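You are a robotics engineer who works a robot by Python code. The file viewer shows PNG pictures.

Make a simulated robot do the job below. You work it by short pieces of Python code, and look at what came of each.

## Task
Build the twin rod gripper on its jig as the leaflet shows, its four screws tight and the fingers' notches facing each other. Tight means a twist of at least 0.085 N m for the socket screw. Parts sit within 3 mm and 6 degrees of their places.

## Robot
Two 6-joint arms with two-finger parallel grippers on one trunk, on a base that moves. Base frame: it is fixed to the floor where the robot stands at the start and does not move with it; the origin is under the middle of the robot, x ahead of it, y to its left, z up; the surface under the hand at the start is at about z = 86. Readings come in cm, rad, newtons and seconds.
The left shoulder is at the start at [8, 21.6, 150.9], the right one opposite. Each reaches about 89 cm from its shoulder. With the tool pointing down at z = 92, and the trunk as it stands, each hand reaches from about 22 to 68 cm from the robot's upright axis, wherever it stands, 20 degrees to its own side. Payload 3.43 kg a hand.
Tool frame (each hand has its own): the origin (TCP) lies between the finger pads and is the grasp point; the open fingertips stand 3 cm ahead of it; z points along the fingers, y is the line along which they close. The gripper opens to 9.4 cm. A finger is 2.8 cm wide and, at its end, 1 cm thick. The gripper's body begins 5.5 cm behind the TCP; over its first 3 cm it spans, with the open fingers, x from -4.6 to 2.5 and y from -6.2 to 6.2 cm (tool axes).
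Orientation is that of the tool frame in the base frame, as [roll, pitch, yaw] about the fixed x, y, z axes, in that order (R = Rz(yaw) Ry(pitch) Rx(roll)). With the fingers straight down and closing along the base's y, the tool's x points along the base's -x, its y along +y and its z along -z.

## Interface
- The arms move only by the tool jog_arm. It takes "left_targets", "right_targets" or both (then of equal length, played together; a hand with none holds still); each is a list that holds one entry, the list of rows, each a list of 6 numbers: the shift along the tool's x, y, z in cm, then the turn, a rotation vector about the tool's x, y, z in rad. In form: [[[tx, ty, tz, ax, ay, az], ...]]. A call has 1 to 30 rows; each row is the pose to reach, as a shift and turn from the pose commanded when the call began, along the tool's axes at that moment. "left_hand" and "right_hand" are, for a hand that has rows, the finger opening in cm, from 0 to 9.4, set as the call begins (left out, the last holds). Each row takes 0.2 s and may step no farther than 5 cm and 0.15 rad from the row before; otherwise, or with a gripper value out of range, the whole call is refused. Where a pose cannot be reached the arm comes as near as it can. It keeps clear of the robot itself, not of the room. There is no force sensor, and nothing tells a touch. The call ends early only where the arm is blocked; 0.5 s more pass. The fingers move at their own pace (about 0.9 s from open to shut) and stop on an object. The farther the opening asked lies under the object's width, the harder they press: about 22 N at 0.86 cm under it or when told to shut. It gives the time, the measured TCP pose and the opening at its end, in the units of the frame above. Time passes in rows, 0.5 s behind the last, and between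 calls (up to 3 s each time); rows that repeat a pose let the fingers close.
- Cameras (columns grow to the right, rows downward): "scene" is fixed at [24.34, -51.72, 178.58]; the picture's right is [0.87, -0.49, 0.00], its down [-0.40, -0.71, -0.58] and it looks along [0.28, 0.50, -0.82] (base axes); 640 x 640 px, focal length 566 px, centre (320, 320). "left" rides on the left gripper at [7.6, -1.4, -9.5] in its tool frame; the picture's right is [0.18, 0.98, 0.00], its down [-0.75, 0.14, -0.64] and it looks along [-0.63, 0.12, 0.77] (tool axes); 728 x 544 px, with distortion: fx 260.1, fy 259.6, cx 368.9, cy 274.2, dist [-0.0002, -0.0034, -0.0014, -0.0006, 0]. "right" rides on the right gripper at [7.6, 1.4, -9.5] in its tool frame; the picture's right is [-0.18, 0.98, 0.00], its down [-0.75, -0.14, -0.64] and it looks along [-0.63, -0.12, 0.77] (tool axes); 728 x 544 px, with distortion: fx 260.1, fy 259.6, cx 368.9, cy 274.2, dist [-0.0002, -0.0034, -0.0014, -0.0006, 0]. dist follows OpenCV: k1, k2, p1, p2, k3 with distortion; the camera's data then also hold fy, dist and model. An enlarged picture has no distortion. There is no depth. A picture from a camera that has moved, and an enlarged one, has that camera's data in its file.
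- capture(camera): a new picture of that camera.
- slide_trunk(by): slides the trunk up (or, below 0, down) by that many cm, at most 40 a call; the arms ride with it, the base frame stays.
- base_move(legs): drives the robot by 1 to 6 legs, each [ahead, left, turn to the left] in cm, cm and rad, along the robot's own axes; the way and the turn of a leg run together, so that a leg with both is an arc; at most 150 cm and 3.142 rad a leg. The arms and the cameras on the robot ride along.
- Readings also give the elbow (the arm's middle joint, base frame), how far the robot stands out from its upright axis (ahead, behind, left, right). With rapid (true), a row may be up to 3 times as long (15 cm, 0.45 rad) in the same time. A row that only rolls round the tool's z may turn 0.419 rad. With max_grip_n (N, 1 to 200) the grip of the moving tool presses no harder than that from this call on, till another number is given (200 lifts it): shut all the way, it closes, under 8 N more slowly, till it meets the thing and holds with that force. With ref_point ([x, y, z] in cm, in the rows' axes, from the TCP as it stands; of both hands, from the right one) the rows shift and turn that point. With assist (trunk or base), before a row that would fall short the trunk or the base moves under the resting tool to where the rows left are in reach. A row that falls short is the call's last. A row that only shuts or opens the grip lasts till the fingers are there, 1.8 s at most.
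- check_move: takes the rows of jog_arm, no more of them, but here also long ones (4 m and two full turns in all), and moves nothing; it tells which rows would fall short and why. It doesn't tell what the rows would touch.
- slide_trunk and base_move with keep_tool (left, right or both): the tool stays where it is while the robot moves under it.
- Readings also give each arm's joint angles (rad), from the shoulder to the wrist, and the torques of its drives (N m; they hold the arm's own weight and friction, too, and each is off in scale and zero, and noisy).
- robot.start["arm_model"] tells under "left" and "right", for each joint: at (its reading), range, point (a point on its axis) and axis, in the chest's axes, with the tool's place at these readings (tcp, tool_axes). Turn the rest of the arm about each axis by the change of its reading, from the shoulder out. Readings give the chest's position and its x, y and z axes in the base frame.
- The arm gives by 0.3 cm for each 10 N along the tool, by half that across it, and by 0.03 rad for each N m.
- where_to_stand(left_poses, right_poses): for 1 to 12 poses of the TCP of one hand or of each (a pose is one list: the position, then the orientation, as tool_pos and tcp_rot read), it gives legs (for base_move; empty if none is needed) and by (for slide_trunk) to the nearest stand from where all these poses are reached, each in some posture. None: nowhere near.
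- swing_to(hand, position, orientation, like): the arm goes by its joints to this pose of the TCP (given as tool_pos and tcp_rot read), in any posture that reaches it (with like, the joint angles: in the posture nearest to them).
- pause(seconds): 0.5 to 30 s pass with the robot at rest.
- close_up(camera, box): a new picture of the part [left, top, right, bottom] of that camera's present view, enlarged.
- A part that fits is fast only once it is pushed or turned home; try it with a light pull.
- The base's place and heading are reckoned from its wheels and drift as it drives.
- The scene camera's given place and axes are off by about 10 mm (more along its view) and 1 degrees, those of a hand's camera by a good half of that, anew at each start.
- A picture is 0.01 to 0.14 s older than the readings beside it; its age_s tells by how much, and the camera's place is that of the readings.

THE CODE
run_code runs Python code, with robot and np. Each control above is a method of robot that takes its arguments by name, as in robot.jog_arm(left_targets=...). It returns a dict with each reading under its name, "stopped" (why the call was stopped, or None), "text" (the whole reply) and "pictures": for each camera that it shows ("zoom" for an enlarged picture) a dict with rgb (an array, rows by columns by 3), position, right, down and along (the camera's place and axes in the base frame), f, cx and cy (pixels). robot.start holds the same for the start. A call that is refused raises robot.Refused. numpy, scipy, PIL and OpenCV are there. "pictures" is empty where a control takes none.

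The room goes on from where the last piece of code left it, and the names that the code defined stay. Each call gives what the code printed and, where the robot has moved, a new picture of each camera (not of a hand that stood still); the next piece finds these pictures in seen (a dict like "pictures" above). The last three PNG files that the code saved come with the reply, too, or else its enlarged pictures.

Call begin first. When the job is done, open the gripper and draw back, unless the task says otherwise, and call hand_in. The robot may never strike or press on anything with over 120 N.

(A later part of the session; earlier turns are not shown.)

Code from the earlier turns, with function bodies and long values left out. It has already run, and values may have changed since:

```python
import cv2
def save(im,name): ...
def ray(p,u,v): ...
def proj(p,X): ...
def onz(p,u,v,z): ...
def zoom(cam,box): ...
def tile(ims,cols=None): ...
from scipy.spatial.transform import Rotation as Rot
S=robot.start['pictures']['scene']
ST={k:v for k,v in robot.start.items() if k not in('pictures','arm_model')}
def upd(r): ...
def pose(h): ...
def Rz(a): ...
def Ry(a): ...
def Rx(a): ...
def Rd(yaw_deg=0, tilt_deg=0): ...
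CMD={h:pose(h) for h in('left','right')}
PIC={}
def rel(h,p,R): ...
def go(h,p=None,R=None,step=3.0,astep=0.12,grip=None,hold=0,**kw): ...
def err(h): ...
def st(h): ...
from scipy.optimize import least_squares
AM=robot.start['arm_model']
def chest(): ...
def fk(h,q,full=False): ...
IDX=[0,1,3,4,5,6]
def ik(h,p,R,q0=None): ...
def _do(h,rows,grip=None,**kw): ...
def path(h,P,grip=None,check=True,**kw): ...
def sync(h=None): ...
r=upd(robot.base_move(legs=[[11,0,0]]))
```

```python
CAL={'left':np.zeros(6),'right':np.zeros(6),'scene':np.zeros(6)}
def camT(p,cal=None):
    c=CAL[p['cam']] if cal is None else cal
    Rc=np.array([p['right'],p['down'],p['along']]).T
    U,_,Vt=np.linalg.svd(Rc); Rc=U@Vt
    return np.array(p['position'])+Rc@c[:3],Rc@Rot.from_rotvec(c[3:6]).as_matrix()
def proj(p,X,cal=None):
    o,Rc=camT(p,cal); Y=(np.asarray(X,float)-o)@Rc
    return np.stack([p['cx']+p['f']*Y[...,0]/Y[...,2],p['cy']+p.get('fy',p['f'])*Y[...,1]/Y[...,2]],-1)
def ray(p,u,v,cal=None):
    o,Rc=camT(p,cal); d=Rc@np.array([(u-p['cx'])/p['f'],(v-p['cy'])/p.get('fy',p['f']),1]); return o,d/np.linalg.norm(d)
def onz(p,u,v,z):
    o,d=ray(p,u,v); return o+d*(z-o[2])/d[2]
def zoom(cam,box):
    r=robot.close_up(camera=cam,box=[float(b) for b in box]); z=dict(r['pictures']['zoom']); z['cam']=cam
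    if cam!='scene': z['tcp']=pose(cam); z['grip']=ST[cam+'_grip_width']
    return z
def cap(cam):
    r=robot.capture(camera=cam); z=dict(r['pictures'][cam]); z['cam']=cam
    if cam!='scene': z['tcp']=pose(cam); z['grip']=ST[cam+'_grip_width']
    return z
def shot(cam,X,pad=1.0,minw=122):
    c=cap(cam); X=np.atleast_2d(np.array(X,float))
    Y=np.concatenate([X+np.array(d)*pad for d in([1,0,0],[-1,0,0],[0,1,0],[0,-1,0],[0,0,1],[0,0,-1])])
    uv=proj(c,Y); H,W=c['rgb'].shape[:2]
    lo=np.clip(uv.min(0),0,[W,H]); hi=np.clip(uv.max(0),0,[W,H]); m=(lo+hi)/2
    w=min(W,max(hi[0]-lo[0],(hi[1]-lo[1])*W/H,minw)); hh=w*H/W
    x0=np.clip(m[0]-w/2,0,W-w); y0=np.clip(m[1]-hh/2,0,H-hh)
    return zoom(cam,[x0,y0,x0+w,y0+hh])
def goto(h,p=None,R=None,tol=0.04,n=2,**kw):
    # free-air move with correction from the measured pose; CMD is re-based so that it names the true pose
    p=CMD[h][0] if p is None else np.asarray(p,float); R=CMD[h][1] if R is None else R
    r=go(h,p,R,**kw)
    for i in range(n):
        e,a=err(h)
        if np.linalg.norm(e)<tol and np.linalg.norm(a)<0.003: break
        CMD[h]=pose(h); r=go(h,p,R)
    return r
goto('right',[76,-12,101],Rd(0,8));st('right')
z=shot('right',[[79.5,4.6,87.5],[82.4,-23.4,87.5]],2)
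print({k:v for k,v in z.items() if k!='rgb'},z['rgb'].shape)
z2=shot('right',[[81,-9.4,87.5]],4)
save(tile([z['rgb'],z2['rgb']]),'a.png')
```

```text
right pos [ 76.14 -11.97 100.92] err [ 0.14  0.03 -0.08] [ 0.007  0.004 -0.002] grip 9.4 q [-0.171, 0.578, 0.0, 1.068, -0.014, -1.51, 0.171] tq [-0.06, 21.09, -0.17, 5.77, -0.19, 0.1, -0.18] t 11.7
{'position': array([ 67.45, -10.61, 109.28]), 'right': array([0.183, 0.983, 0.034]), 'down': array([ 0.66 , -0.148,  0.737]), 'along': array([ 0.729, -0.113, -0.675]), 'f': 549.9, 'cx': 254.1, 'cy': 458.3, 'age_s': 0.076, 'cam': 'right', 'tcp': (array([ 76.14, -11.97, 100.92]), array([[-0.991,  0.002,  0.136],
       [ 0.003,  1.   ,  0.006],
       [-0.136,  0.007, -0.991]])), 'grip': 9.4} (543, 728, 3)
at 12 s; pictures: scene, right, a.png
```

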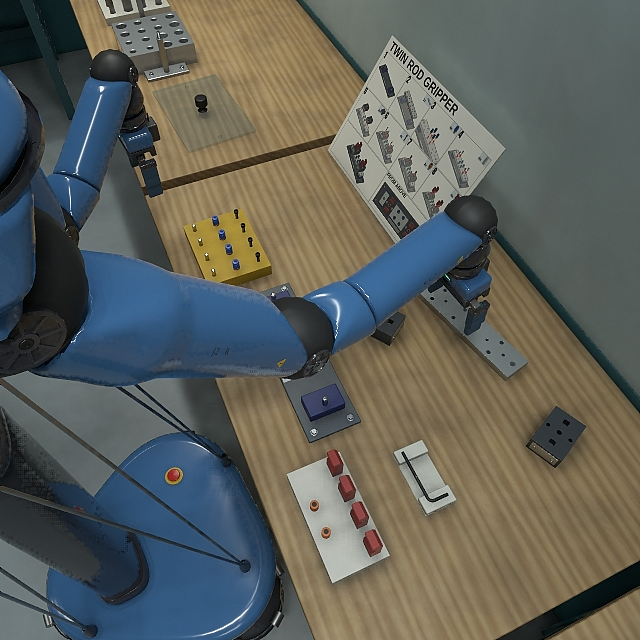

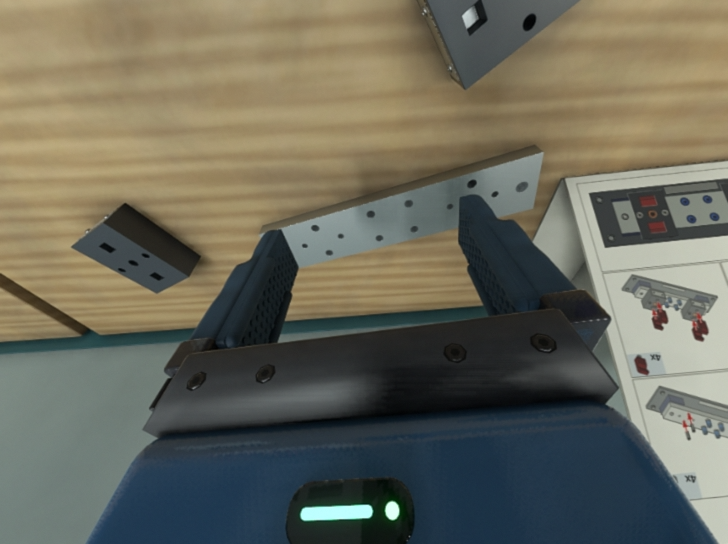

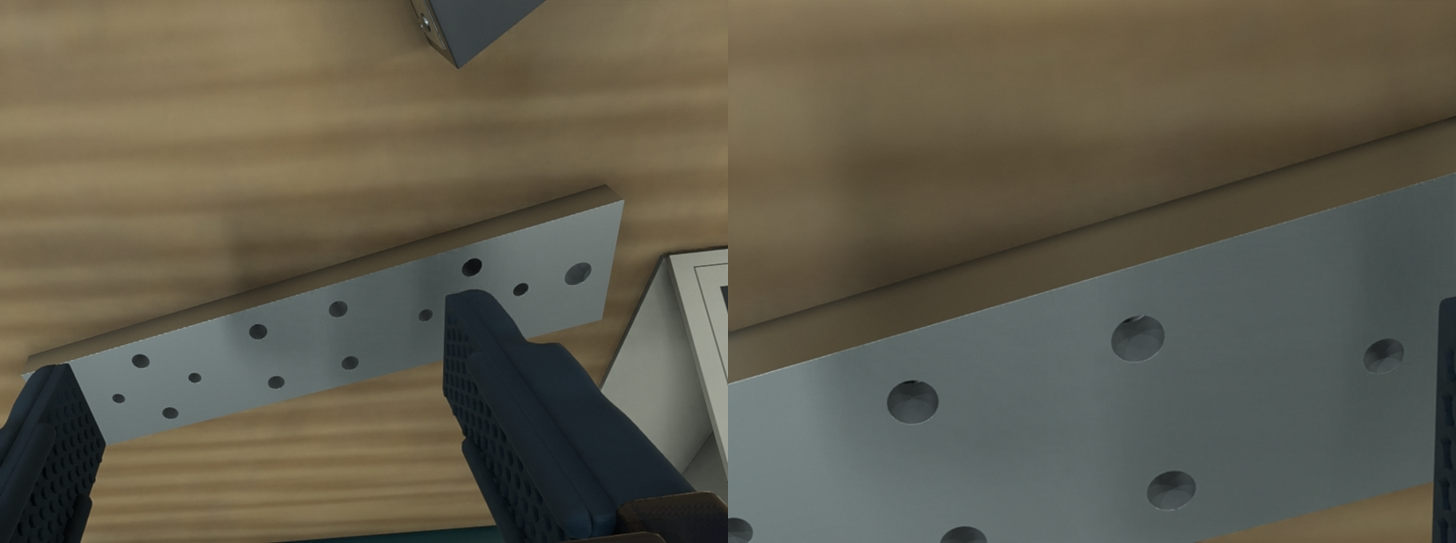

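```python
h='right'
p0,Rr=pose(h)
def show():
    p,R=pose(h); print(np.round(p-p0,2),np.round(Rot.from_matrix(R@Rr.T).as_rotvec(),4),ST[h+'_joint angles'],ST[h+'_joint torques'],ST['time_s'])
for i in range(3):
    upd(robot.pause(seconds=0.5)); show()
print('x steps')
for d in (0.05,0.05,0.05,0.05,0.05,-0.05,-0.05,-0.05,-0.05,-0.05):
    go(h,CMD[h][0]+[d,0,0]); show()
print('y steps')
for d in (0.05,0.05,0.05,0.05,0.05,-0.05,-0.05,-0.05,-0.05,-0.05):
    go(h,CMD[h][0]+[0,d,0]); show()
print('z')
for d in (0.1,0.1,0.1,-0.1,-0.1,-0.1):
    go(h,CMD[h][0]+[0,0,d]); show()
```

```text
[ 0.   -0.02  0.02] [0. 0. 0.] [-0.171, 0.578, 0.0, 1.068, -0.014, -1.51, 0.171] [-0.42, 20.25, 0.12, 6.2, -0.2, -0.06, -0.1] 12.2
[-0.01 -0.02  0.02] [0. 0. 0.] [-0.171, 0.578, 0.0, 1.068, -0.014, -1.51, 0.171] [0.0, 20.52, -0.36, 5.91, -0.17, -0.03, -0.09] 12.7
[-0.01 -0.02  0.02] [0. 0. 0.] [-0.171, 0.578, 0.0, 1.068, -0.014, -1.51, 0.171] [-0.05, 21.02, -0.33, 5.87, -0.2, 0.01, -0.14] 13.2
x steps
[ 0.01 -0.01 -0.02] [0. 0. 0.] [-0.171, 0.578, 0.0, 1.066, -0.014, -1.508, 0.171] [0.05, 21.45, -0.09, 5.87, -0.16, 0.05, -0.09] 13.6
[ 0.15 -0.09 -0.17] [0. 0. 0.] [-0.171, 0.579, 0.0, 1.063, -0.014, -1.506, 0.171] [-0.01, 21.23, 0.29, 5.87, -0.17, 0.03, -0.15] 13.9
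[ 0.19 -0.03 -0.24] [ 0.003 -0.001  0.001] [-0.171, 0.583, 0.0, 1.056, -0.014, -1.503, 0.173] [0.05, 21.2, -0.3, 5.68, -0.21, -0.01, -0.04] 14.2
[ 0.3  -0.03 -0.28] [ 0.002 -0.001  0.   ] [-0.171, 0.588, 0.0, 1.047, -0.014, -1.497, 0.173] [0.25, 21.01, 0.21, 5.81, -0.11, 0.01, -0.15] 14.7
[ 0.31 -0.04 -0.28] [ 0.002 -0.001  0.   ] [-0.171, 0.586, 0.0, 1.047, -0.014, -1.499, 0.173] [0.04, 20.05, 0.03, 6.16, -0.18, 0.0, -0.11] 15.0
[ 0.29 -0.04 -0.27] [ 0.002 -0.001  0.   ] [-0.171, 0.586, 0.0, 1.049, -0.014, -1.499, 0.173] [-0.13, 20.09, -0.06, 5.88, -0.11, 0.01, -0.1] 15.3
[ 0.31  0.1  -0.12] [ 0.002 -0.001  0.   ] [-0.173, 0.585, 0.0, 1.051, -0.014, -1.499, 0.173] [-0.3, 20.58, -0.19, 6.17, -0.22, -0.07, -0.06] 15.7
[ 0.    0.   -0.15] [ 0.002 -0.001  0.   ] [-0.173, 0.579, 0.0, 1.059, -0.014, -1.503, 0.173] [-0.24, 21.35, -0.13, 6.23, -0.17, 0.06, -0.07] 16.4
[-0.13  0.07 -0.09] [ 0.002 -0.001  0.   ] [-0.173, 0.576, 0.0, 1.07, -0.014, -1.508, 0.173] [-0.15, 20.52, -0.4, 6.17, -0.17, 0.01, -0.18] 16.8
[-0.13  0.07 -0.09] [ 0.002 -0.001  0.   ] [-0.173, 0.576, 0.0, 1.07, -0.014, -1.508, 0.173] [0.02, 20.7, 0.02, 5.97, -0.14, 0.06, -0.1] 17.1
y steps
[-0.12  0.07 -0.09] [ 0.002 -0.001  0.   ] [-0.173, 0.576, 0.0, 1.068, -0.014, -1.508, 0.173] [0.01, 21.0, -0.06, 5.94, -0.15, -0.03, -0.15] 17.4
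[ 0.04  0.11 -0.1 ] [ 0.002 -0.001  0.   ] [-0.173, 0.578, 0.0, 1.066, -0.016, -1.508, 0.175] [0.32, 20.07, 0.2, 5.97, -0.1, -0.08, -0.09] 18.1
[-0.08  0.11 -0.11] [ 0.002 -0.001  0.   ] [-0.175, 0.576, 0.0, 1.068, -0.016, -1.508, 0.175] [0.26, 20.45, -0.07, 6.39, -0.2, -0.03, -0.04] 18.5
[-0.08  0.13 -0.1 ] [ 0.002 -0.001  0.   ] [-0.175, 0.576, 0.0, 1.068, -0.016, -1.508, 0.175] [0.0, 20.81, -0.37, 5.94, -0.19, 0.02, -0.1] 18.8
[-0.02  0.24  0.06] [ 0.002 -0.001  0.   ] [-0.176, 0.578, 0.0, 1.068, -0.016, -1.508, 0.178] [-0.07, 20.25, 0.01, 6.01, -0.25, -0.07, 0.0] 19.5
[-0.02  0.24  0.02] [ 0.002 -0.001  0.   ] [-0.176, 0.578, 0.0, 1.066, -0.016, -1.508, 0.178] [-0.16, 21.26, -0.23, 5.87, -0.16, 0.06, -0.09] 19.9
[-0.03  0.26 -0.2 ] [ 0.002 -0.001  0.   ] [-0.176, 0.576, 0.0, 1.066, -0.016, -1.506, 0.176] [0.09, 20.48, 0.17, 6.36, -0.12, 0.04, -0.12] 20.4
[-0.03  0.25 -0.2 ] [ 0.002 -0.001  0.   ] [-0.175, 0.576, 0.0, 1.066, -0.016, -1.506, 0.176] [-0.26, 20.71, -0.11, 5.66, -0.15, 0.01, -0.07] 20.7
[-0.07  0.1  -0.23] [ 0.002 -0.001  0.   ] [-0.175, 0.574, 0.0, 1.068, -0.016, -1.506, 0.176] [0.02, 20.51, -0.2, 6.1, -0.18, 0.04, -0.08] 21.1
[-0.07  0.01 -0.18] [ 0.002 -0.001  0.   ] [-0.173, 0.572, 0.0, 1.073, -0.014, -1.51, 0.175] [0.19, 20.47, -0.1, 5.87, -0.16, -0.02, -0.1] 21.8
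z
[ 0.04 -0.02 -0.09] [ 0.002 -0.001  0.   ] [-0.171, 0.576, 0.0, 1.068, -0.014, -1.508, 0.173] [0.15, 20.55, -0.09, 6.0, -0.09, -0.08, -0.15] 22.2
[ 0.03 -0.12  0.  ] [ 0.002 -0.001  0.   ] [-0.173, 0.574, 0.0, 1.075, -0.014, -1.513, 0.175] [-0.02, 19.94, -0.05, 6.05, -0.3, -0.08, -0.03] 22.9
[-0.02  0.06  0.19] [ 0.002 -0.001  0.   ] [-0.173, 0.576, 0.0, 1.077, -0.014, -1.515, 0.175] [0.06, 21.17, -0.17, 6.14, -0.18, -0.03, -0.11] 23.2
[-0.01  0.01  0.14] [ 0.002 -0.001  0.   ] [-0.171, 0.576, 0.0, 1.075, -0.014, -1.513, 0.173] [-0.28, 21.03, 0.01, 5.62, -0.25, 0.11, -0.06] 23.9
[0.04 0.02 0.05] [ 0.002 -0.001  0.   ] [-0.171, 0.576, 0.0, 1.073, -0.014, -1.513, 0.173] [-0.1, 20.26, 0.05, 5.86, -0.16, 0.0, -0.12] 24.2
[ 0.03 -0.03 -0.2 ] [ 0.002 -0.001  0.   ] [-0.171, 0.578, 0.0, 1.065, -0.014, -1.506, 0.173] [-0.11, 21.14, -0.11, 5.92, -0.21, 0.08, -0.1] 24.9
at 25 s; pictures: scene
```

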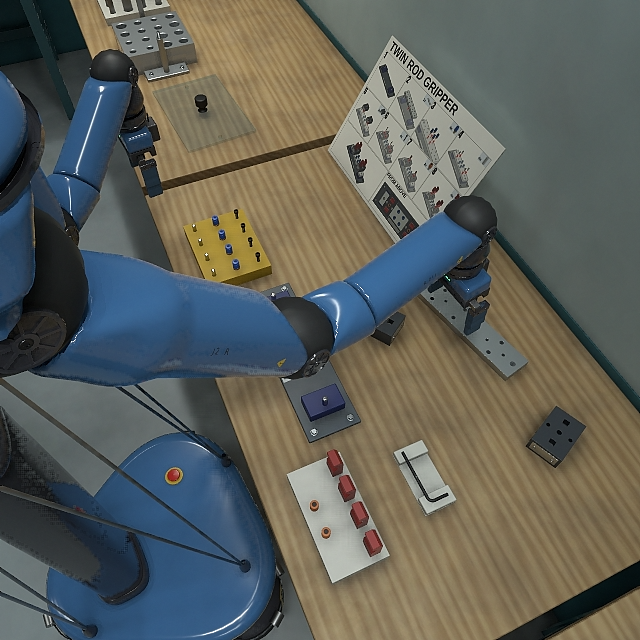

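```python
from scipy import ndimage as ndi, signal
def ortho(p,c,hx,hy=None,res=0.01,R=None):
    # image on the plane through c; image right = -y (R[:,1]), image up = +x (R[:,0])
    hy=hx if hy is None else hy; R=np.eye(3) if R is None else R
    a=np.arange(-round(hx/res),round(hx/res)+1)*res; b=np.arange(-round(hy/res),round(hy/res)+1)*res
    X=np.asarray(c,float)-a[:,None,None]*R[:,0]-b[None,:,None]*R[:,1]
    m=proj(p,X).astype(np.float32); H,W=p['rgb'].shape[:2]
    ok=(m[...,0]>1)&(m[...,0]<W-2)&(m[...,1]>1)&(m[...,1]<H-2)
    im=cv2.remap(p['rgb'],m[...,0],m[...,1],cv2.INTER_CUBIC,borderMode=cv2.BORDER_REPLICATE)
    return im,X,ok
def findcircle(p,c,r,search=0.4,R=None,res=0.01,sign=1,chan=None,freer=True):
    # sign=+1: brighter outside; 0: either
    im,X,ok=ortho(p,c,r+search+0.15,res=res,R=R)
    g=im.astype(float).mean(2) if chan is None else im.astype(float)@np.array(chan,float)
    g=ndi.gaussian_filter(g,1.2); gy,gx=np.gradient(g); gx=gx*ok; gy=gy*ok
    mag=np.hypot(gx,gy); w=1/(mag+1.0); nx,ny=gx*w,gy*w
    k=int(r/res)+6; yy,xx=np.mgrid[-k:k+1,-k:k+1]; rr=np.hypot(xx,yy)+1e-9
    ring=np.exp(-0.5*((rr-r/res)/1.8)**2); ring/=ring.sum()
    cor=lambda a,b: signal.fftconvolve(a,b[::-1,::-1],'same')
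    if sign: sc=sign*(cor(nx,ring*xx/rr)+cor(ny,ring*yy/rr))
    else: sc=cor(nx*nx-ny*ny,ring*(xx*xx-yy*yy)/rr**2)+cor(2*nx*ny,ring*2*xx*yy/rr**2)
    n=g.shape[0]//2; Y,Xx=np.mgrid[:g.shape[0],:g.shape[1]]
    sc[np.hypot(Y-n,Xx-n)>search/res]=-9
    cy,cx=np.unravel_index(sc.argmax(),sc.shape); q=sc.max(); par=np.array([cx,cy,r/res],float)
    th=np.linspace(0,2*np.pi,72,endpoint=False); 
    for wdt in (6,3.5):
        t=np.arange(-wdt,wdt+.01,0.25)
        px=par[0]+(par[2]+t[None])*np.cos(th)[:,None]; py=par[1]+(par[2]+t[None])*np.sin(th)[:,None]
        d=ndi.map_coordinates(gx,[py,px],order=1)*np.cos(th)[:,None]+ndi.map_coordinates(gy,[py,px],order=1)*np.sin(th)[:,None]
        d=d*sign if sign else np.abs(d)
        j=d.argmax(1); good=(j>0)&(j<len(t)-1)&(d.max(1)>0.5)
        if good.sum()<12: return None
        ex=px[np.arange(72),j][good]; ey=py[np.arange(72),j][good]
        s=least_squares(lambda a:np.r_[np.hypot(ex-a[0],ey-a[1])-a[2],(0 if freer else 30)*(a[2]-r/res)],par,loss='cauchy',f_scale=0.6); par=s.x
    inl=(np.abs(s.fun[:-1])<1.0).sum()/72
    R=np.eye(3) if R is None else R
    C=np.asarray(c,float)-(par[1]-n)*res*R[:,0]-(par[0]-n)*res*R[:,1]
    return dict(C=C,r=par[2]*res,q=q,inl=inl,uv=proj(p,C))
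z=shot('right',[[79.5,4.6,87.5],[82.4,-23.4,87.5]],2)
for u,v in [(578,273),(520,289),(471,267),(425,315),(338,309),(350,363),(258,331),(276,382),(194,377),(140,361),(170,413),(118,398)]:
    c=onz(z,u,v,87.5); best=max([x for x in [findcircle(z,c,r,0.4) for r in (0.3,0.35,0.4,0.45,0.5)] if x],key=lambda x:x['q'])
    print(c,best['C'],round(best['r'],3),round(best['q'],2),round(best['inl'],2))
im,_,_=ortho(z,[81,-9.4,87.5],6,17,0.03); save(im,'a.png')
```

```text
[82.271  1.827 87.5  ] [82.16   1.812 87.5  ] 0.537 0.66 0.83
[82.57  -0.578 87.5  ] [82.436 -0.547 87.5  ] 0.315 0.88 0.97
[81.013 -2.871 87.5  ] [80.899 -2.815 87.5  ] 0.415 0.86 0.97
[83.077 -4.736 87.5  ] [82.922 -4.676 87.5  ] 0.318 0.76 0.99
[81.924 -8.678 87.5  ] [81.77  -8.603 87.5  ] 0.418 0.81 0.93
[85.157 -8.32  87.5  ] [84.943 -8.246 87.5  ] 0.415 0.8 0.94
[ 82.343 -12.46   87.5  ] [ 82.205 -12.354  87.5  ] 0.416 0.85 0.94
[ 85.588 -12.122  87.5  ] [ 85.384 -11.999  87.5  ] 0.416 0.85 0.9
[ 84.388 -16.115  87.5  ] [ 84.233 -15.934  87.5  ] 0.316 0.87 0.88
[ 82.865 -18.411  87.5  ] [ 82.69  -18.212  87.5  ] 0.415 0.88 0.92
[ 86.511 -18.024  87.5  ] [ 86.264 -17.817  87.5  ] 0.413 0.85 0.79
[ 84.91  -20.325  87.5  ] [ 84.72  -20.097  87.5  ] 0.316 0.87 0.88
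at 25 s; pictures: a.png
```

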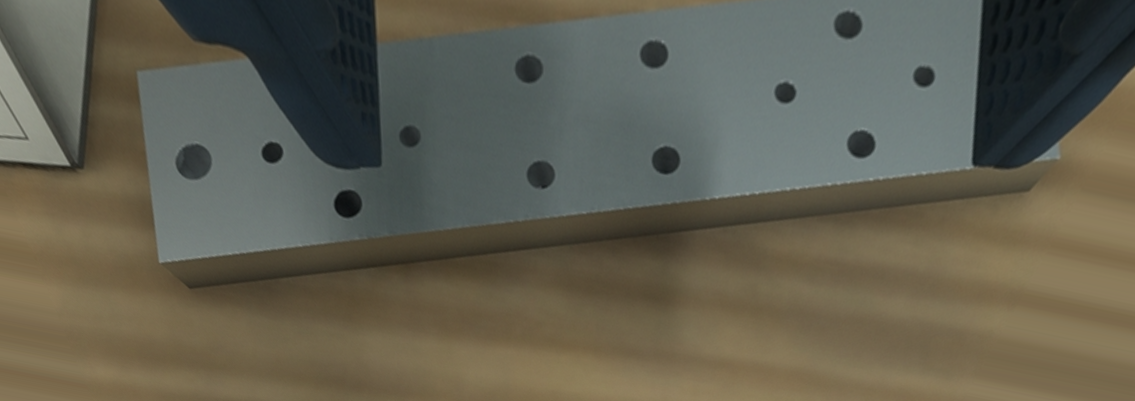

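```python
def pmodel(g):
    a,b,d,e,f1,f2=g  # pin, body centre, screw half pitch, dowel half pitch, fitting s, t
    L=[(0,a,.54),(0,-a,.54)]
    for s in(1,-1): L+=[(0,s*(b+d),.316),(0,s*(b-d),.316),(e,s*b,.415),(-e,s*b,.415)]
    L+=[(f2,f1,.415),(-f2,f1,.415),(f2,-f1,.415),(-f2,-f1,.415)]
    L=np.array(L); return np.c_[L[:,:2],np.zeros(len(L))],L[:,2]
G=np.array([12.2,7.77,2.08,1.8,1.88,1.6]); PL=dict(c=np.array([83.58,-10.3,87.5]),R=Rz(0.116))
def pholes(P=None): 
    P=P or PL; L,r=pmodel(G); return P['c']+L@P['R'].T,r
def pshots(h,P=None):
    H,_=pholes(P); return [shot(h,H[i],0.9) for i in([0,2,3,4,5],[10,11,12,13],[1,6,7,8,9])]
VR=[]
poses=[([76,-12,101],0,8),([77,-12,97],0,20),([78,-18,98],30,15),([78,-4,99],-30,15),([77,-22,102],60,10),([78,-24,100],90,0),([76,-3,103],-60,5),([75,-2,103],-85,0),([72,-10,104],0,0),([75,-10,99],0,-8),([80,-10,100],0,35),([80,-16,96],15,30),([80,-6,97],-20,30),([74,-14,96],20,5)]
for p,y,t in poses:
    print(p,y,t,round(ik('right',np.array(p),Rd(y,t))[1],2),end='; ')
print()
for p,y,t in poses:
    try: go('right',p,Rd(y,t),hold=2)
    except RuntimeError as e: print(e); continue
    VR.append(dict(z=pshots('right'),cmd=CMD['right'],tcp=pose('right')))
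    print(np.round(err('right')[0],2),np.round(err('right')[1],4))
save(cv2.resize(tile([v['z'][1]['rgb'] for v in VR],5),None,fx=.4,fy=.4,interpolation=cv2.INTER_AREA),'a.png')
```

```text
[76, -12, 101] 0 8 0.49; [77, -12, 97] 0 20 0.79; [78, -18, 98] 30 15 0.68; [78, -4, 99] -30 15 0.7; [77, -22, 102] 60 10 0.44; [78, -24, 100] 90 0 0.52; [76, -3, 103] -60 5 0.44; [75, -2, 103] -85 0 0.41; [72, -10, 104] 0 0 0.23; [75, -10, 99] 0 -8 0.49; [80, -10, 100] 0 35 0.99; [80, -16, 96] 15 30 0.99; [80, -6, 97] -20 30 0.79; [74, -14, 96] 20 5 0.57; 
[ 0.17  0.   -0.27] [ 0.009  0.003 -0.001]
[ 0.04  0.02 -0.15] [ 0.005  0.005 -0.001]
[-0.01 -0.04 -0.36] [ 0.01  -0.001  0.008]
[-0.02  0.06 -0.13] [ 0.005 -0.001  0.002]
[ 0.04  0.14 -0.24] [0.008 0.002 0.004]
[-0.02  0.11 -0.31] [ 0.002 -0.001  0.009]
[ 0.07  0.04 -0.04] [ 0.005  0.002 -0.001]
[-0.03  0.02 -0.22] [0.007 0.004 0.003]
[-0.1  -0.04 -0.2 ] [0.011 0.002 0.005]
[ 0.1   0.01 -0.06] [ 0.006 -0.003  0.006]
[ 0.07 -0.04 -0.13] [0.006 0.002 0.001]
[ 0.1  -0.13 -0.16] [ 0.009 -0.003  0.008]
[-0.09  0.17 -0.15] [ 0.    -0.001  0.007]
[ 0.18  0.03 -0.01] [ 0.008 -0.005  0.001]
at 54 s; pictures: scene, right, a.png
```

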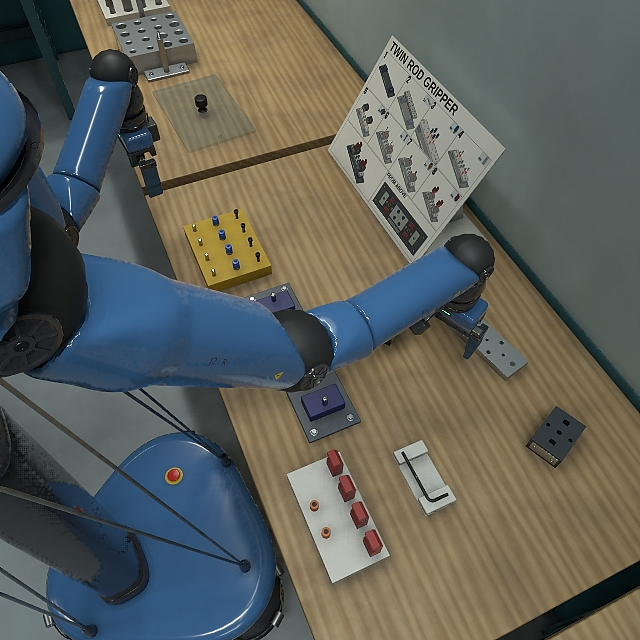

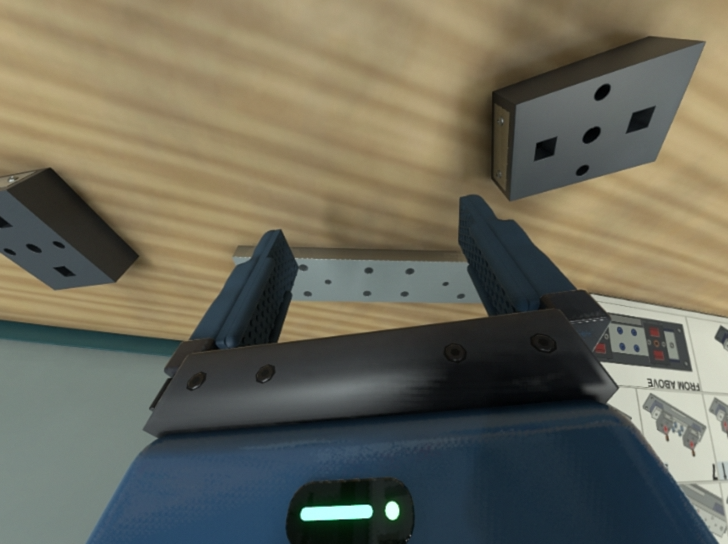

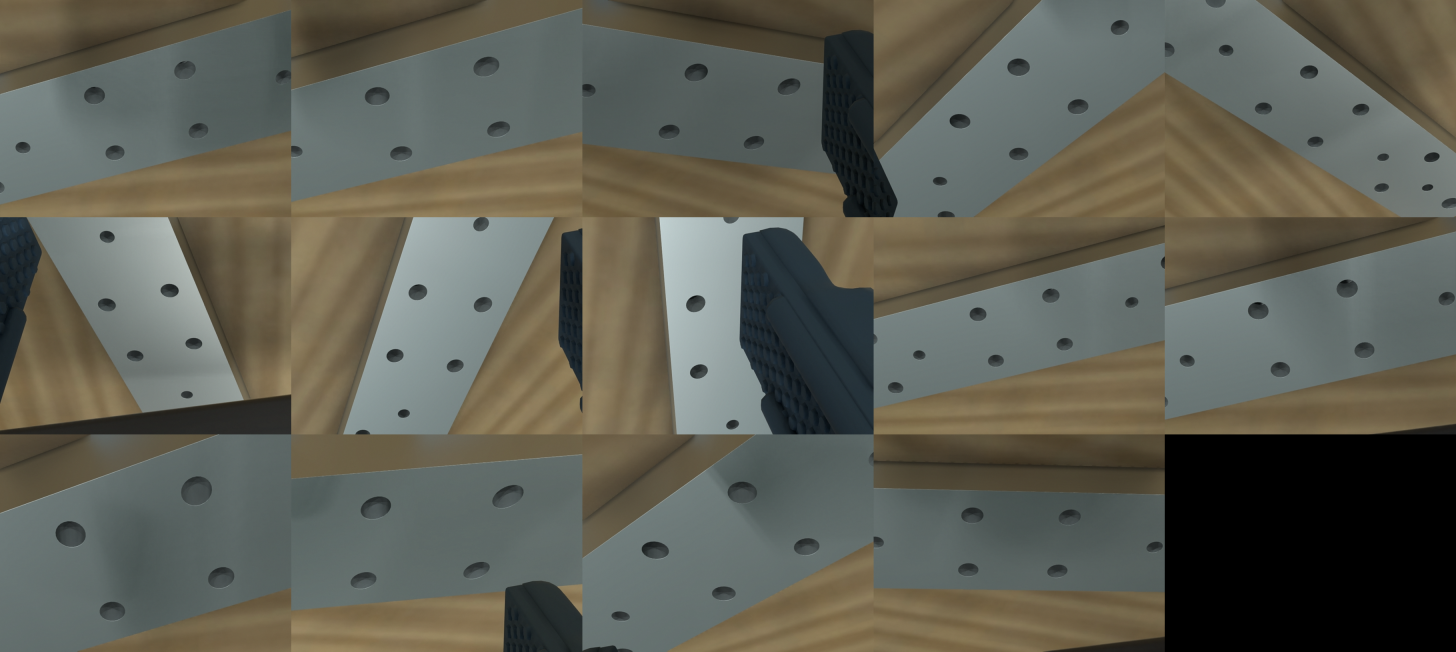

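```python
GR=[[0,2,3,4,5],[10,11,12,13],[1,6,7,8,9]]
def detect(zs,P=None,search=1.0,minq=.55):
    H,r=pholes(P); ob=[]
    for z,g in zip(zs,GR):
        for i in g:
            uv=proj(z,H[i]); hh,ww=z['rgb'].shape[:2]
            if not(8<uv[0]<ww-8 and 8<uv[1]<hh-8): continue
            f=findcircle(z,H[i],r[i],search,R=(P or PL)['R'],res=0.012)
            if f and f['q']>minq and f['inl']>.7 and abs(f['r']-r[i])<.05: ob.append((i,(f['uv']-[z['cx'],z['cy']])/[z['f'],z.get('fy',z['f'])],f['r']))
    return ob
def campose(z,cal,d):
    o,Rc=camT(z,cal); t=z['tcp'][0]; Rw=Rot.from_rotvec(d[3:]).as_matrix()
    return t+Rw@(o-t)+d[:3],Rw@Rc
def BA(views,cams,fixG=False,sp=0.07,sr=0.003):
    global G
    nc=len(cams)
    def un(x): return {c:x[6*i:6*i+6] for i,c in enumerate(cams)},x[6*nc:6*nc+6],x[6*nc+6:6*nc+12],x[6*nc+12:].reshape(-1,6)
    def f(x):
        cal,pp,g,D=un(x); L,_=pmodel(g); H=pp[:3]+L@Rot.from_rotvec(pp[3:]).as_matrix().T; out=[]
        for v,d in zip(views,D):
            z=v['z'][0]; o,Rc=campose(z,cal[z['cam']],d)
            if v['ob']:
                Y=(H[[i[0] for i in v['ob']]]-o)@Rc
                e=(Y[:,:2]/Y[:,2:]-np.array([i[1] for i in v['ob']])).ravel()/0.0004
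                out.append(np.sign(e)*np.sqrt(2*np.log1p(e*e/2)) if ROB else e)
        n=sum(map(len,out)); f.n=n
        out+=[(D/np.array([sp]*3+[sr]*3)).ravel(),np.concatenate([cal[c]/np.array([.6]*3+[.012]*3) for c in cams]),pp[3:5]/0.01,(g-G)/(1e-4 if fixG else 1)]
        return np.concatenate(out)
    x0=np.r_[np.concatenate([CAL[c] for c in cams]),PL['c'],Rot.from_matrix(PL['R']).as_rotvec(),G,np.zeros(6*len(views))]
    ROB=False; s=least_squares(f,x0,x_scale='jac',max_nfev=15)
    ROB=True; s=least_squares(f,s.x,x_scale='jac',max_nfev=40)
    cal,pp,g,D=un(s.x); CAL.update(cal); PL['c']=pp[:3]; PL['R']=Rot.from_rotvec(pp[3:]).as_matrix(); G=g
    sd=np.sqrt(np.diag(np.linalg.inv(s.jac.T@s.jac)))
    print('rms',np.sqrt((s.fun[:f.n]**2).mean()),'n',f.n//2,'\ncal',cal,'sd',sd[:6*nc],'\nplate',np.round(pp,4),'G',g,'\nD sd',D.std(0))
    return D
for it in range(2):
    for v in VR: v['ob']=detect(v['z'],search=1.0 if it==0 else .4)
    print([len(v['ob']) for v in VR]); D=BA(VR,['right'])
print('true-cmd')
E=np.array([np.r_[v['tcp'][0]+d[:3]-v['cmd'][0],Rot.from_matrix(Rot.from_rotvec(d[3:]).as_matrix()@v['tcp'][1]@v['cmd'][1].T).as_rotvec()] for v,d in zip(VR,D)])
print(E,E.std(0))
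for r_ in(.54,.316,.415): print(np.median([o[2] for v in VR for o in v['ob'] if abs(o[2]-r_)<.05]))
```

```text
[12, 10, 9, 10, 14, 10, 14, 12, 11, 10, 14, 14, 12, 9]
rms 0.16233337825586858 n 161 
cal {'right': array([-0.197,  0.028, -0.005,  0.006, -0.002,  0.006])} sd [0.062 0.099 0.086 0.002 0.002 0.002] 
plate [ 83.594 -10.464  87.283  -0.      0.      0.107] G [12.39   7.856  2.115  1.813  1.914  1.612] 
D sd [0.049 0.044 0.048 0.001 0.001 0.001]
[12, 10, 9, 10, 14, 10, 14, 12, 11, 10, 14, 14, 12, 9]
rms 0.16392780077946534 n 161 
cal {'right': array([-0.196,  0.027, -0.006,  0.006, -0.002,  0.006])} sd [0.062 0.099 0.086 0.002 0.002 0.002] 
plate [ 83.594 -10.463  87.28   -0.      0.001   0.107] G [12.391  7.856  2.116  1.813  1.914  1.612] 
D sd [0.048 0.044 0.048 0.001 0.001 0.001]
true-cmd
[[ 0.122 -0.01  -0.161  0.009  0.003 -0.001]
 [ 0.066  0.017 -0.205  0.006  0.005 -0.002]
 [ 0.039 -0.027 -0.425  0.011 -0.001  0.008]
 [ 0.008  0.126 -0.11   0.006 -0.001  0.003]
 [ 0.051  0.066 -0.202  0.009  0.002  0.006]
 [-0.028  0.142 -0.275  0.003 -0.001  0.009]
 [ 0.101  0.003 -0.04   0.005  0.001 -0.001]
 [-0.041  0.035 -0.289  0.007  0.005  0.002]
 [-0.058 -0.075 -0.258  0.01   0.002  0.005]
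 [ 0.066  0.059 -0.038  0.007 -0.002  0.005]
 [-0.039 -0.007 -0.133  0.006  0.003  0.001]
 [ 0.187 -0.121 -0.145  0.007 -0.004  0.006]
 [-0.103  0.08  -0.125 -0.001 -0.001  0.007]
 [ 0.129  0.064 -0.025  0.007 -0.005  0.002]] [0.08  0.07  0.108 0.003 0.003 0.003]
0.5479470999714999
0.3269164634800641
0.4274376716616495
at 54 s; pictures: none, as the robot has not moved
```

```python
G=np.array([12.3,7.8,2.1,1.8,1.9,1.6]); D=BA(VR,['right'],fixG=True)
import pickle
def rebase(h):
    CMD[h]=pose(h)
go('right',[66,-14,103],Rd(0)); 
VJ=[]
for p,y,t in [([50,-12,100],0,0),([50,-14,100],70,0),([52,0,101],0,-5),([51,12,100],0,0),([51,9,100],60,0)]:
    go('right',p,Rd(y,t),hold=2)
    VJ.append(dict(a=shot('right',[49,-13,90],4),b=shot('right',[51.5,11.5,90],4),cmd=CMD['right']))
save(tile([VJ[0]['a']['rgb'],VJ[1]['a']['rgb'],VJ[3]['b']['rgb'],VJ[4]['b']['rgb']],2),'a.png')
```

```text
rms 0.16898095831056104 n 161 
cal {'right': array([-0.185,  0.122,  0.082,  0.006, -0.001,  0.006])} sd [0.062 0.075 0.065 0.002 0.002 0.002] 
plate [ 83.587 -10.471  87.442  -0.      0.001   0.107] G [12.3  7.8  2.1  1.8  1.9  1.6] 
D sd [0.051 0.046 0.051 0.001 0.001 0.001]
at 68 s; pictures: scene, right, a.png
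```

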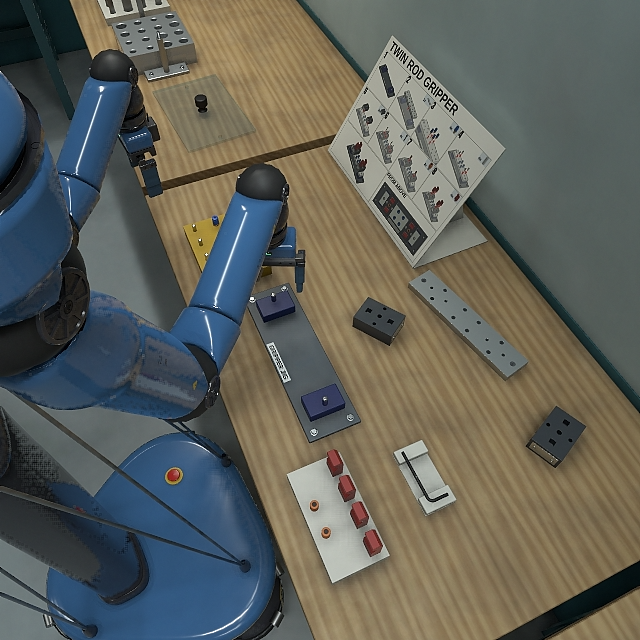

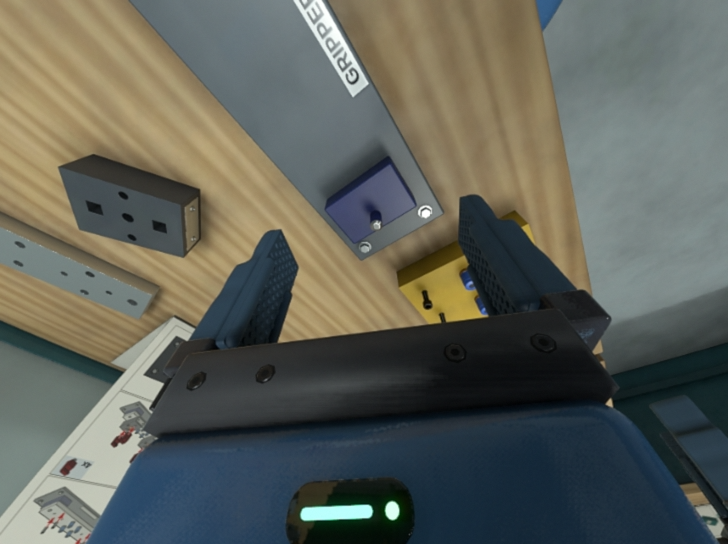

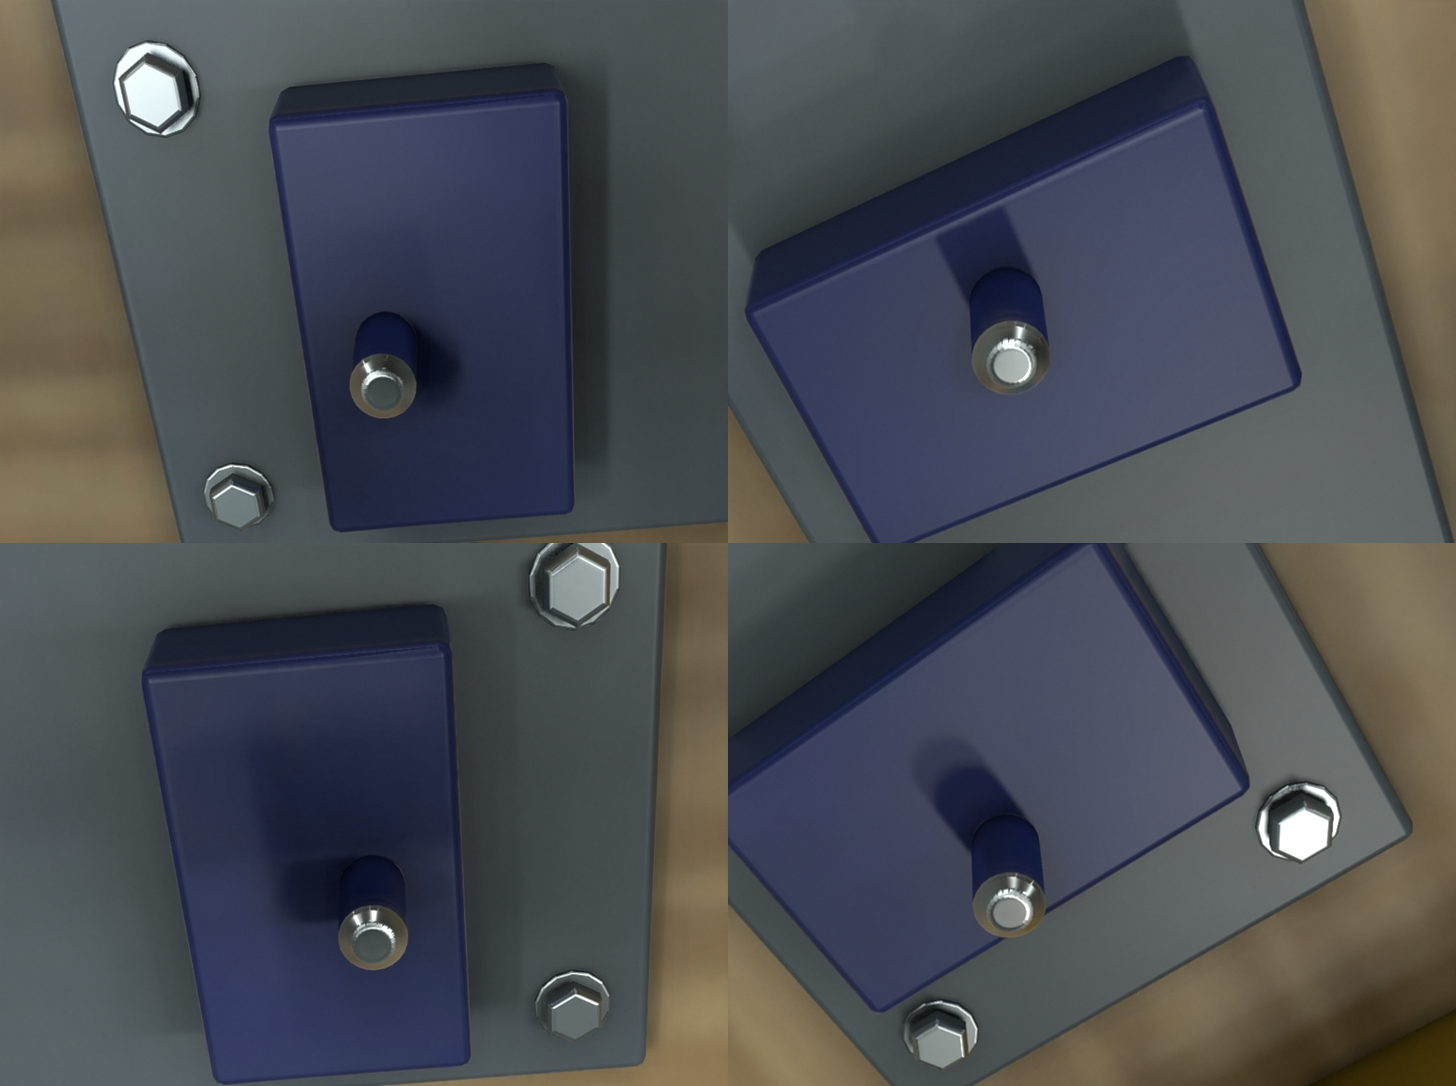

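```python
def tri(obs):
    A=np.zeros((3,3)); b=np.zeros(3); rs=[ray(z,u,v) for z,u,v in obs]
    for o,d in rs: M=np.eye(3)-np.outer(d,d); A+=M; b+=M@o
    X=np.linalg.solve(A,b)
    return X,[round(float(np.linalg.norm(np.cross(X-o,d))),3) for o,d in rs]
a0,a1,b3,b4=VJ[0]['a'],VJ[1]['a'],VJ[3]['b'],VJ[4]['b']
pinR,e=tri([(a0,380,392),(a1,1012-728,366)]);print(pinR,e)
pinL,e=tri([(b3,374,943-543),(b4,1010-728,913-543)]);print(pinL,e,np.linalg.norm(pinL-pinR),np.arctan2(-(pinL-pinR)[0],(pinL-pinR)[1]))
print('block corner R',tri([(a0,274,125),(a1,1203-728,105)]))
print('block corner L',tri([(b3,466,1058-543),(b4,880-728,1008-543)]),tri([(b3,447,650-543),(b4,1245-728,787-543)]))
print('jig corner',tri([(b3,643,1062-543),(b4,900-728,1095-543)]))
def draw(z,pts=(),segs=(),col=(255,0,0),im=None):
    im=z['rgb'].copy() if im is None else im
    for p in pts:
        u=proj(z,p); cv2.drawMarker(im,(int(round(u[0])),int(round(u[1]))),col,cv2.MARKER_CROSS,11,1)
    for s in segs:
        u=(proj(z,np.array(s))*16).round().astype(np.int32); cv2.polylines(im,[u],False,col,1,cv2.LINE_AA,4)
    return im
def circ(c,r,R=np.eye(3)):
    t=np.linspace(0,2*np.pi,49); return np.asarray(c)+r*(np.cos(t)[:,None]*R[:,0]+np.sin(t)[:,None]*R[:,1])
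def box(c,R,hx,hy,z0,z1):
    q=np.array([[1,1],[1,-1],[-1,-1],[-1,1],[1,1]])*[hx,hy]
    A=c+np.c_[q,np.full(5,z0)]@R.T; B=c+np.c_[q,np.full(5,z1)]@R.T
    return [A,B]+[[A[i],B[i]] for i in range(4)]
ims=[draw(z,segs=box(PL['c'],PL['R'],2.9,14,0,-1.5)) for z in (VR[10]['z'][0],VR[10]['z'][2],VR[5]['z'][2],VR[7]['z'][0])]
save(tile(ims,2),'a.png')
```

```text
[ 50.028 -12.893  90.687] [0.047, 0.047]
[52.66  11.526 90.749] [0.029, 0.029] 24.560390090325257 -0.10734381871614142
block corner R (array([ 46.64 , -13.798,  88.457]), [0.054, 0.054])
block corner L (array([56.037, 12.453, 88.591]), [0.016, 0.016]) (array([49.559, 13.181, 88.559]), [0.022, 0.022])
jig corner (array([58.745, 15.718, 85.188]), [0.046, 0.046])
at 68 s; pictures: a.png
```

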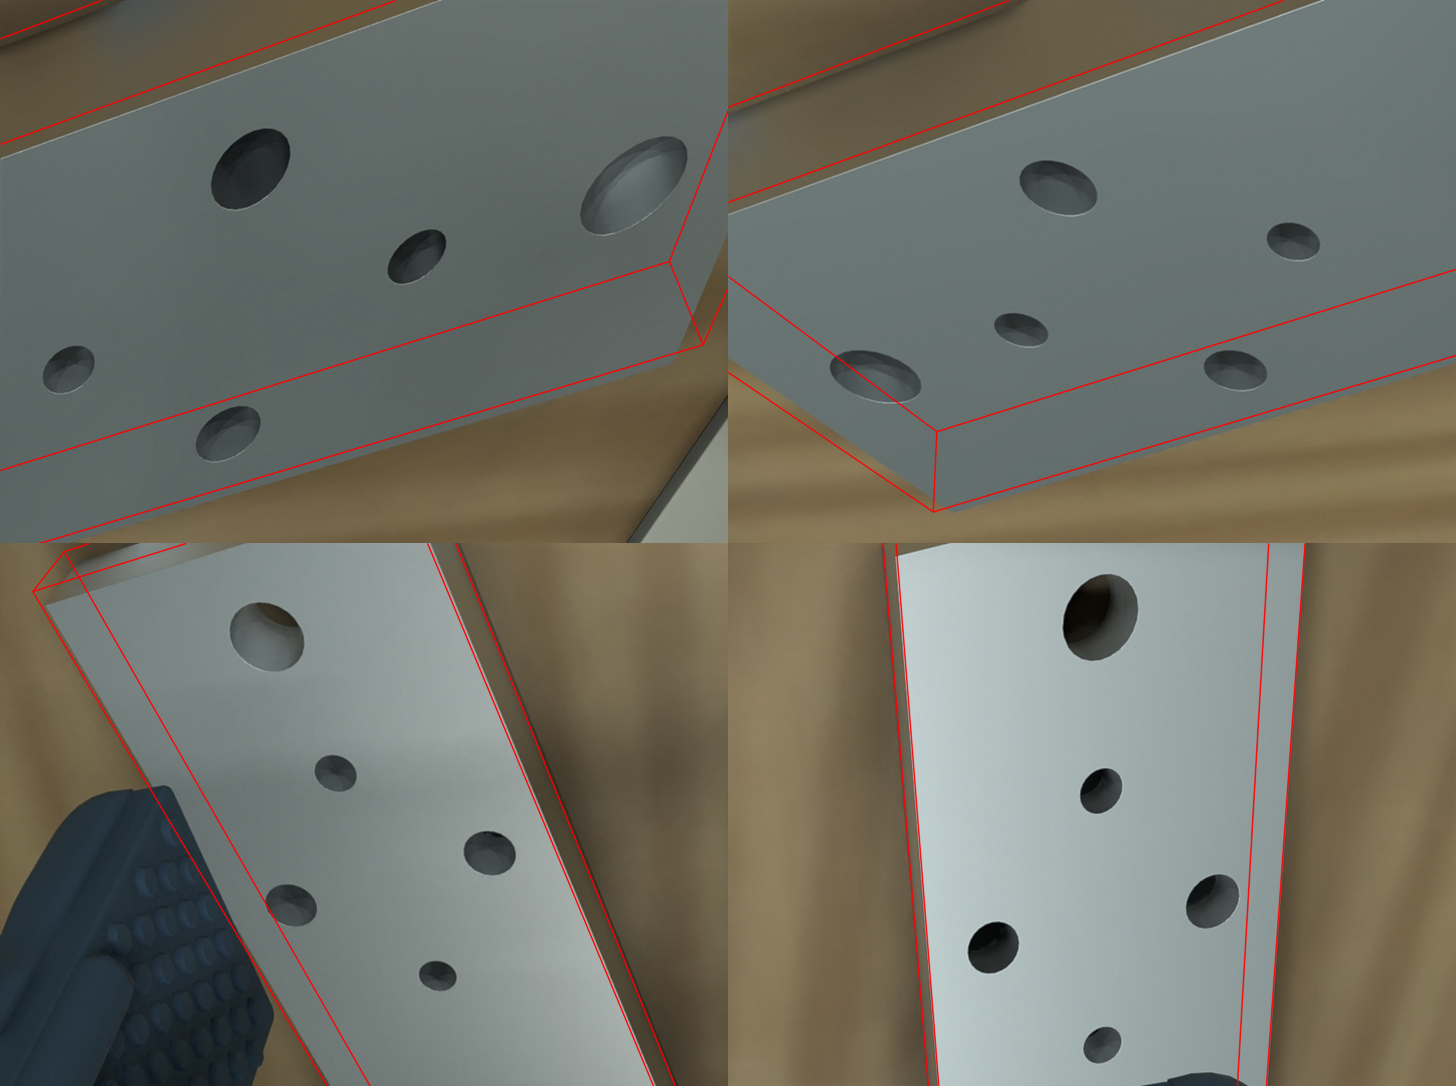

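```python
JC=(pinR+pinL)/2; JA=-0.1073
def ikz(h,p,R,s,q0=None):
    return ik(h,np.array(p)+[0,0,s],R,q0)
q0=[-.17,.8,0,.7,0,-1.3,-1.4]
for s in (15,20,25,30,35):
    q,m=ikz('right',[83.59,-10.47,89.1],Rd(96.1),s,q0); pts=fk('right',q,True)[2]
    print(s,q,round(m,2),'elbow',pts[3]-[0,0,s], round(ikz('right',[83.59,-10.47,97],Rd(96.1),s,q)[1],2))
go('right',[55,-5,102],Rd(0))
z=zoom('right',[180,130,600,440])
p,R=z['tcp']
segs=[]
for s in(1,-1):
    q=np.array([[1.4,4.7*s,3],[-1.4,4.7*s,3],[-1.4,4.7*s,-2],[1.4,4.7*s,-2],[1.4,4.7*s,3],[1.4,5.7*s,3],[-1.4,5.7*s,3],[-1.4,4.7*s,3]])
    segs.append(p+q@R.T)
save(cv2.resize(draw(z,[p],segs),None,fx=1.5,fy=1.5),'a.png')
```

```text
15 [-0.17   1.081  0.     0.218  0.    -1.25  -1.507] -9 elbow [ 52.491 -15.814 122.079] -0.08
20 [-0.17   1.153  0.     0.218  0.    -1.365 -1.507] -9 elbow [ 53.39  -15.659 119.564] 0.28
25 [-0.17   1.054  0.     0.583  0.    -1.637 -1.507] 0.37 elbow [ 52.118 -15.879 111.187] 0.15
30 [-0.17   1.062  0.     0.723  0.    -1.785 -1.507] 0.22 elbow [ 52.232 -15.859 106.453] 0.05
35 [-0.17   1.103  0.     0.796  0.    -1.9   -1.507] 0.11 elbow [ 52.79  -15.763 102.845] -0.03
at 70 s; pictures: scene, right, a.png
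```

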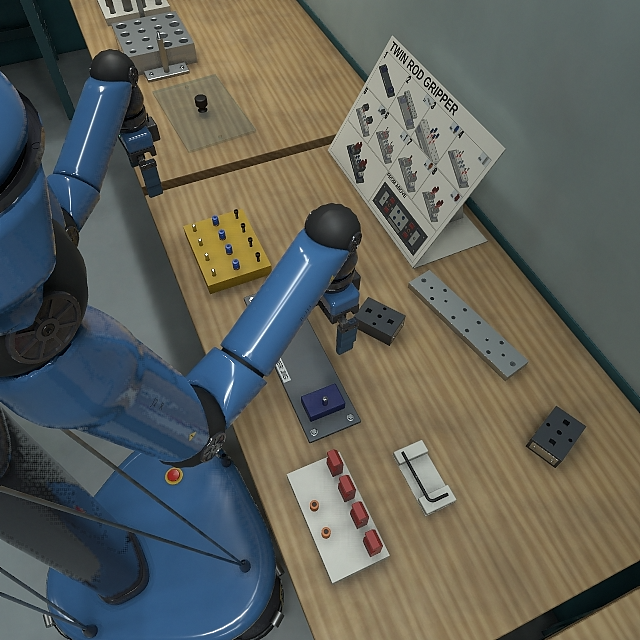

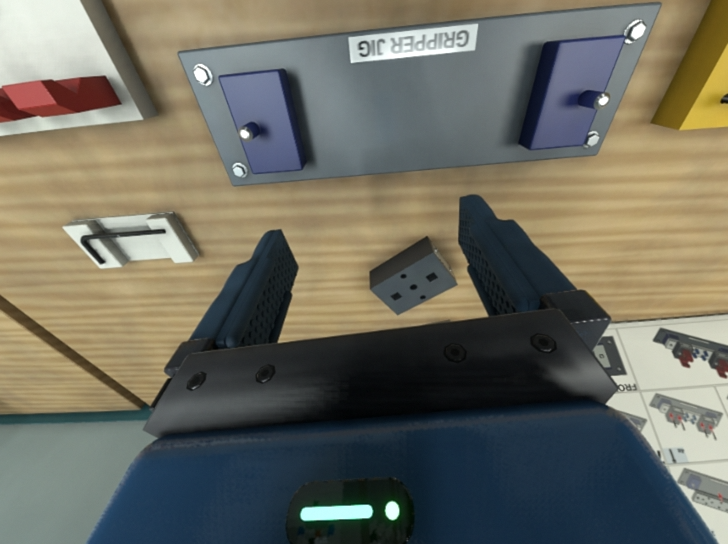

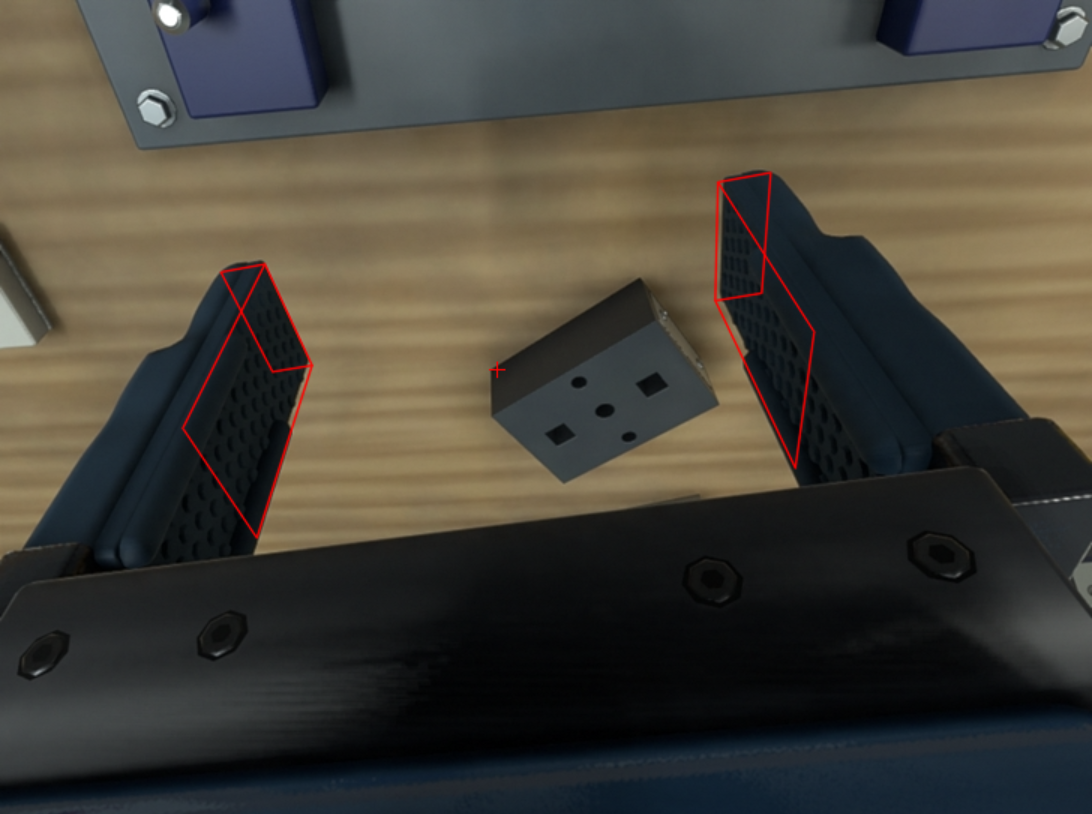

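```python
go('left',[20,60,102],Rd(0,10));st('left')
print([round(ikz('right',[79,-10.5,98.5],Rd(96),s,q0)[1],2) for s in (0,5,10,15,20,25)])
go('right',[72,-10.5,101],Rd(60)); go('right',[77,-10.5,100],Rd(96.1))
print([round(ikz('right',[77,-10.5,100],Rd(96),s,q0)[1],2) for s in (0,5,10,15,20,25)])
r=upd(robot.slide_trunk(by=-12,keep_tool='right')); print(r['text'])
```

```text
left pos [ 20.09  59.98 102.05] err [ 0.09 -0.02  0.05] [ 0.001  0.006 -0.002] grip 9.41 q [1.641, 0.101, 0.0, 1.81, 0.182, -1.916, -1.583] tq [-0.34, 12.81, 0.75, 10.28, 0.23, -0.14, -0.12] t 72.1
[-9, np.float64(0.49), np.float64(0.31), np.float64(0.17), np.float64(0.05), np.float64(-0.06)]
[np.float64(0.53), np.float64(0.35), np.float64(0.2), np.float64(0.07), np.float64(-0.05), np.float64(-0.16)]
time_s: 78.6
left_tool_pos: [20.16, 59.93, 90.16]
left_tcp_rot: [3.141, 0.169, 3.139]
left_grip_width: 9.41
left_joint angles: [1.639, 0.099, 0.0, 1.808, 0.182, -1.915, -1.581]
left_joint torques: [-1.03, 12.61, 0.92, 10.05, 0.09, -0.02, -0.1]
left_elbow: [18.82, 28.65, 103.41]
right_tool_pos: [77.08, -10.38, 99.97]
right_tcp_rot: [-3.14, 0.008, -1.463]
right_grip_width: 9.4
right_joint angles: [-0.187, 0.747, 0.0, 1.112, 0.007, -1.861, -1.491]
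right_joint torques: [-0.04, 22.45, -0.09, 5.72, -0.15, -0.09, -0.1]
right_elbow: [46.18, -16.3, 114.75]
trunk travel left (down, up): [-72.0, 12.0]
robot x, y, heading: [11.22, 0.03, 0.003]
stands out: [72.2, 37.4, 66.1, 30.4]
chest position: [11.3, -0.02, 138.98]
chest axes: [[1.0, 0.0005, -0.0002], [-0.0005, 1.0, -0.0001], [0.0002, 0.0001, 1.0]]
at 79 s; pictures: scene, right, left
```

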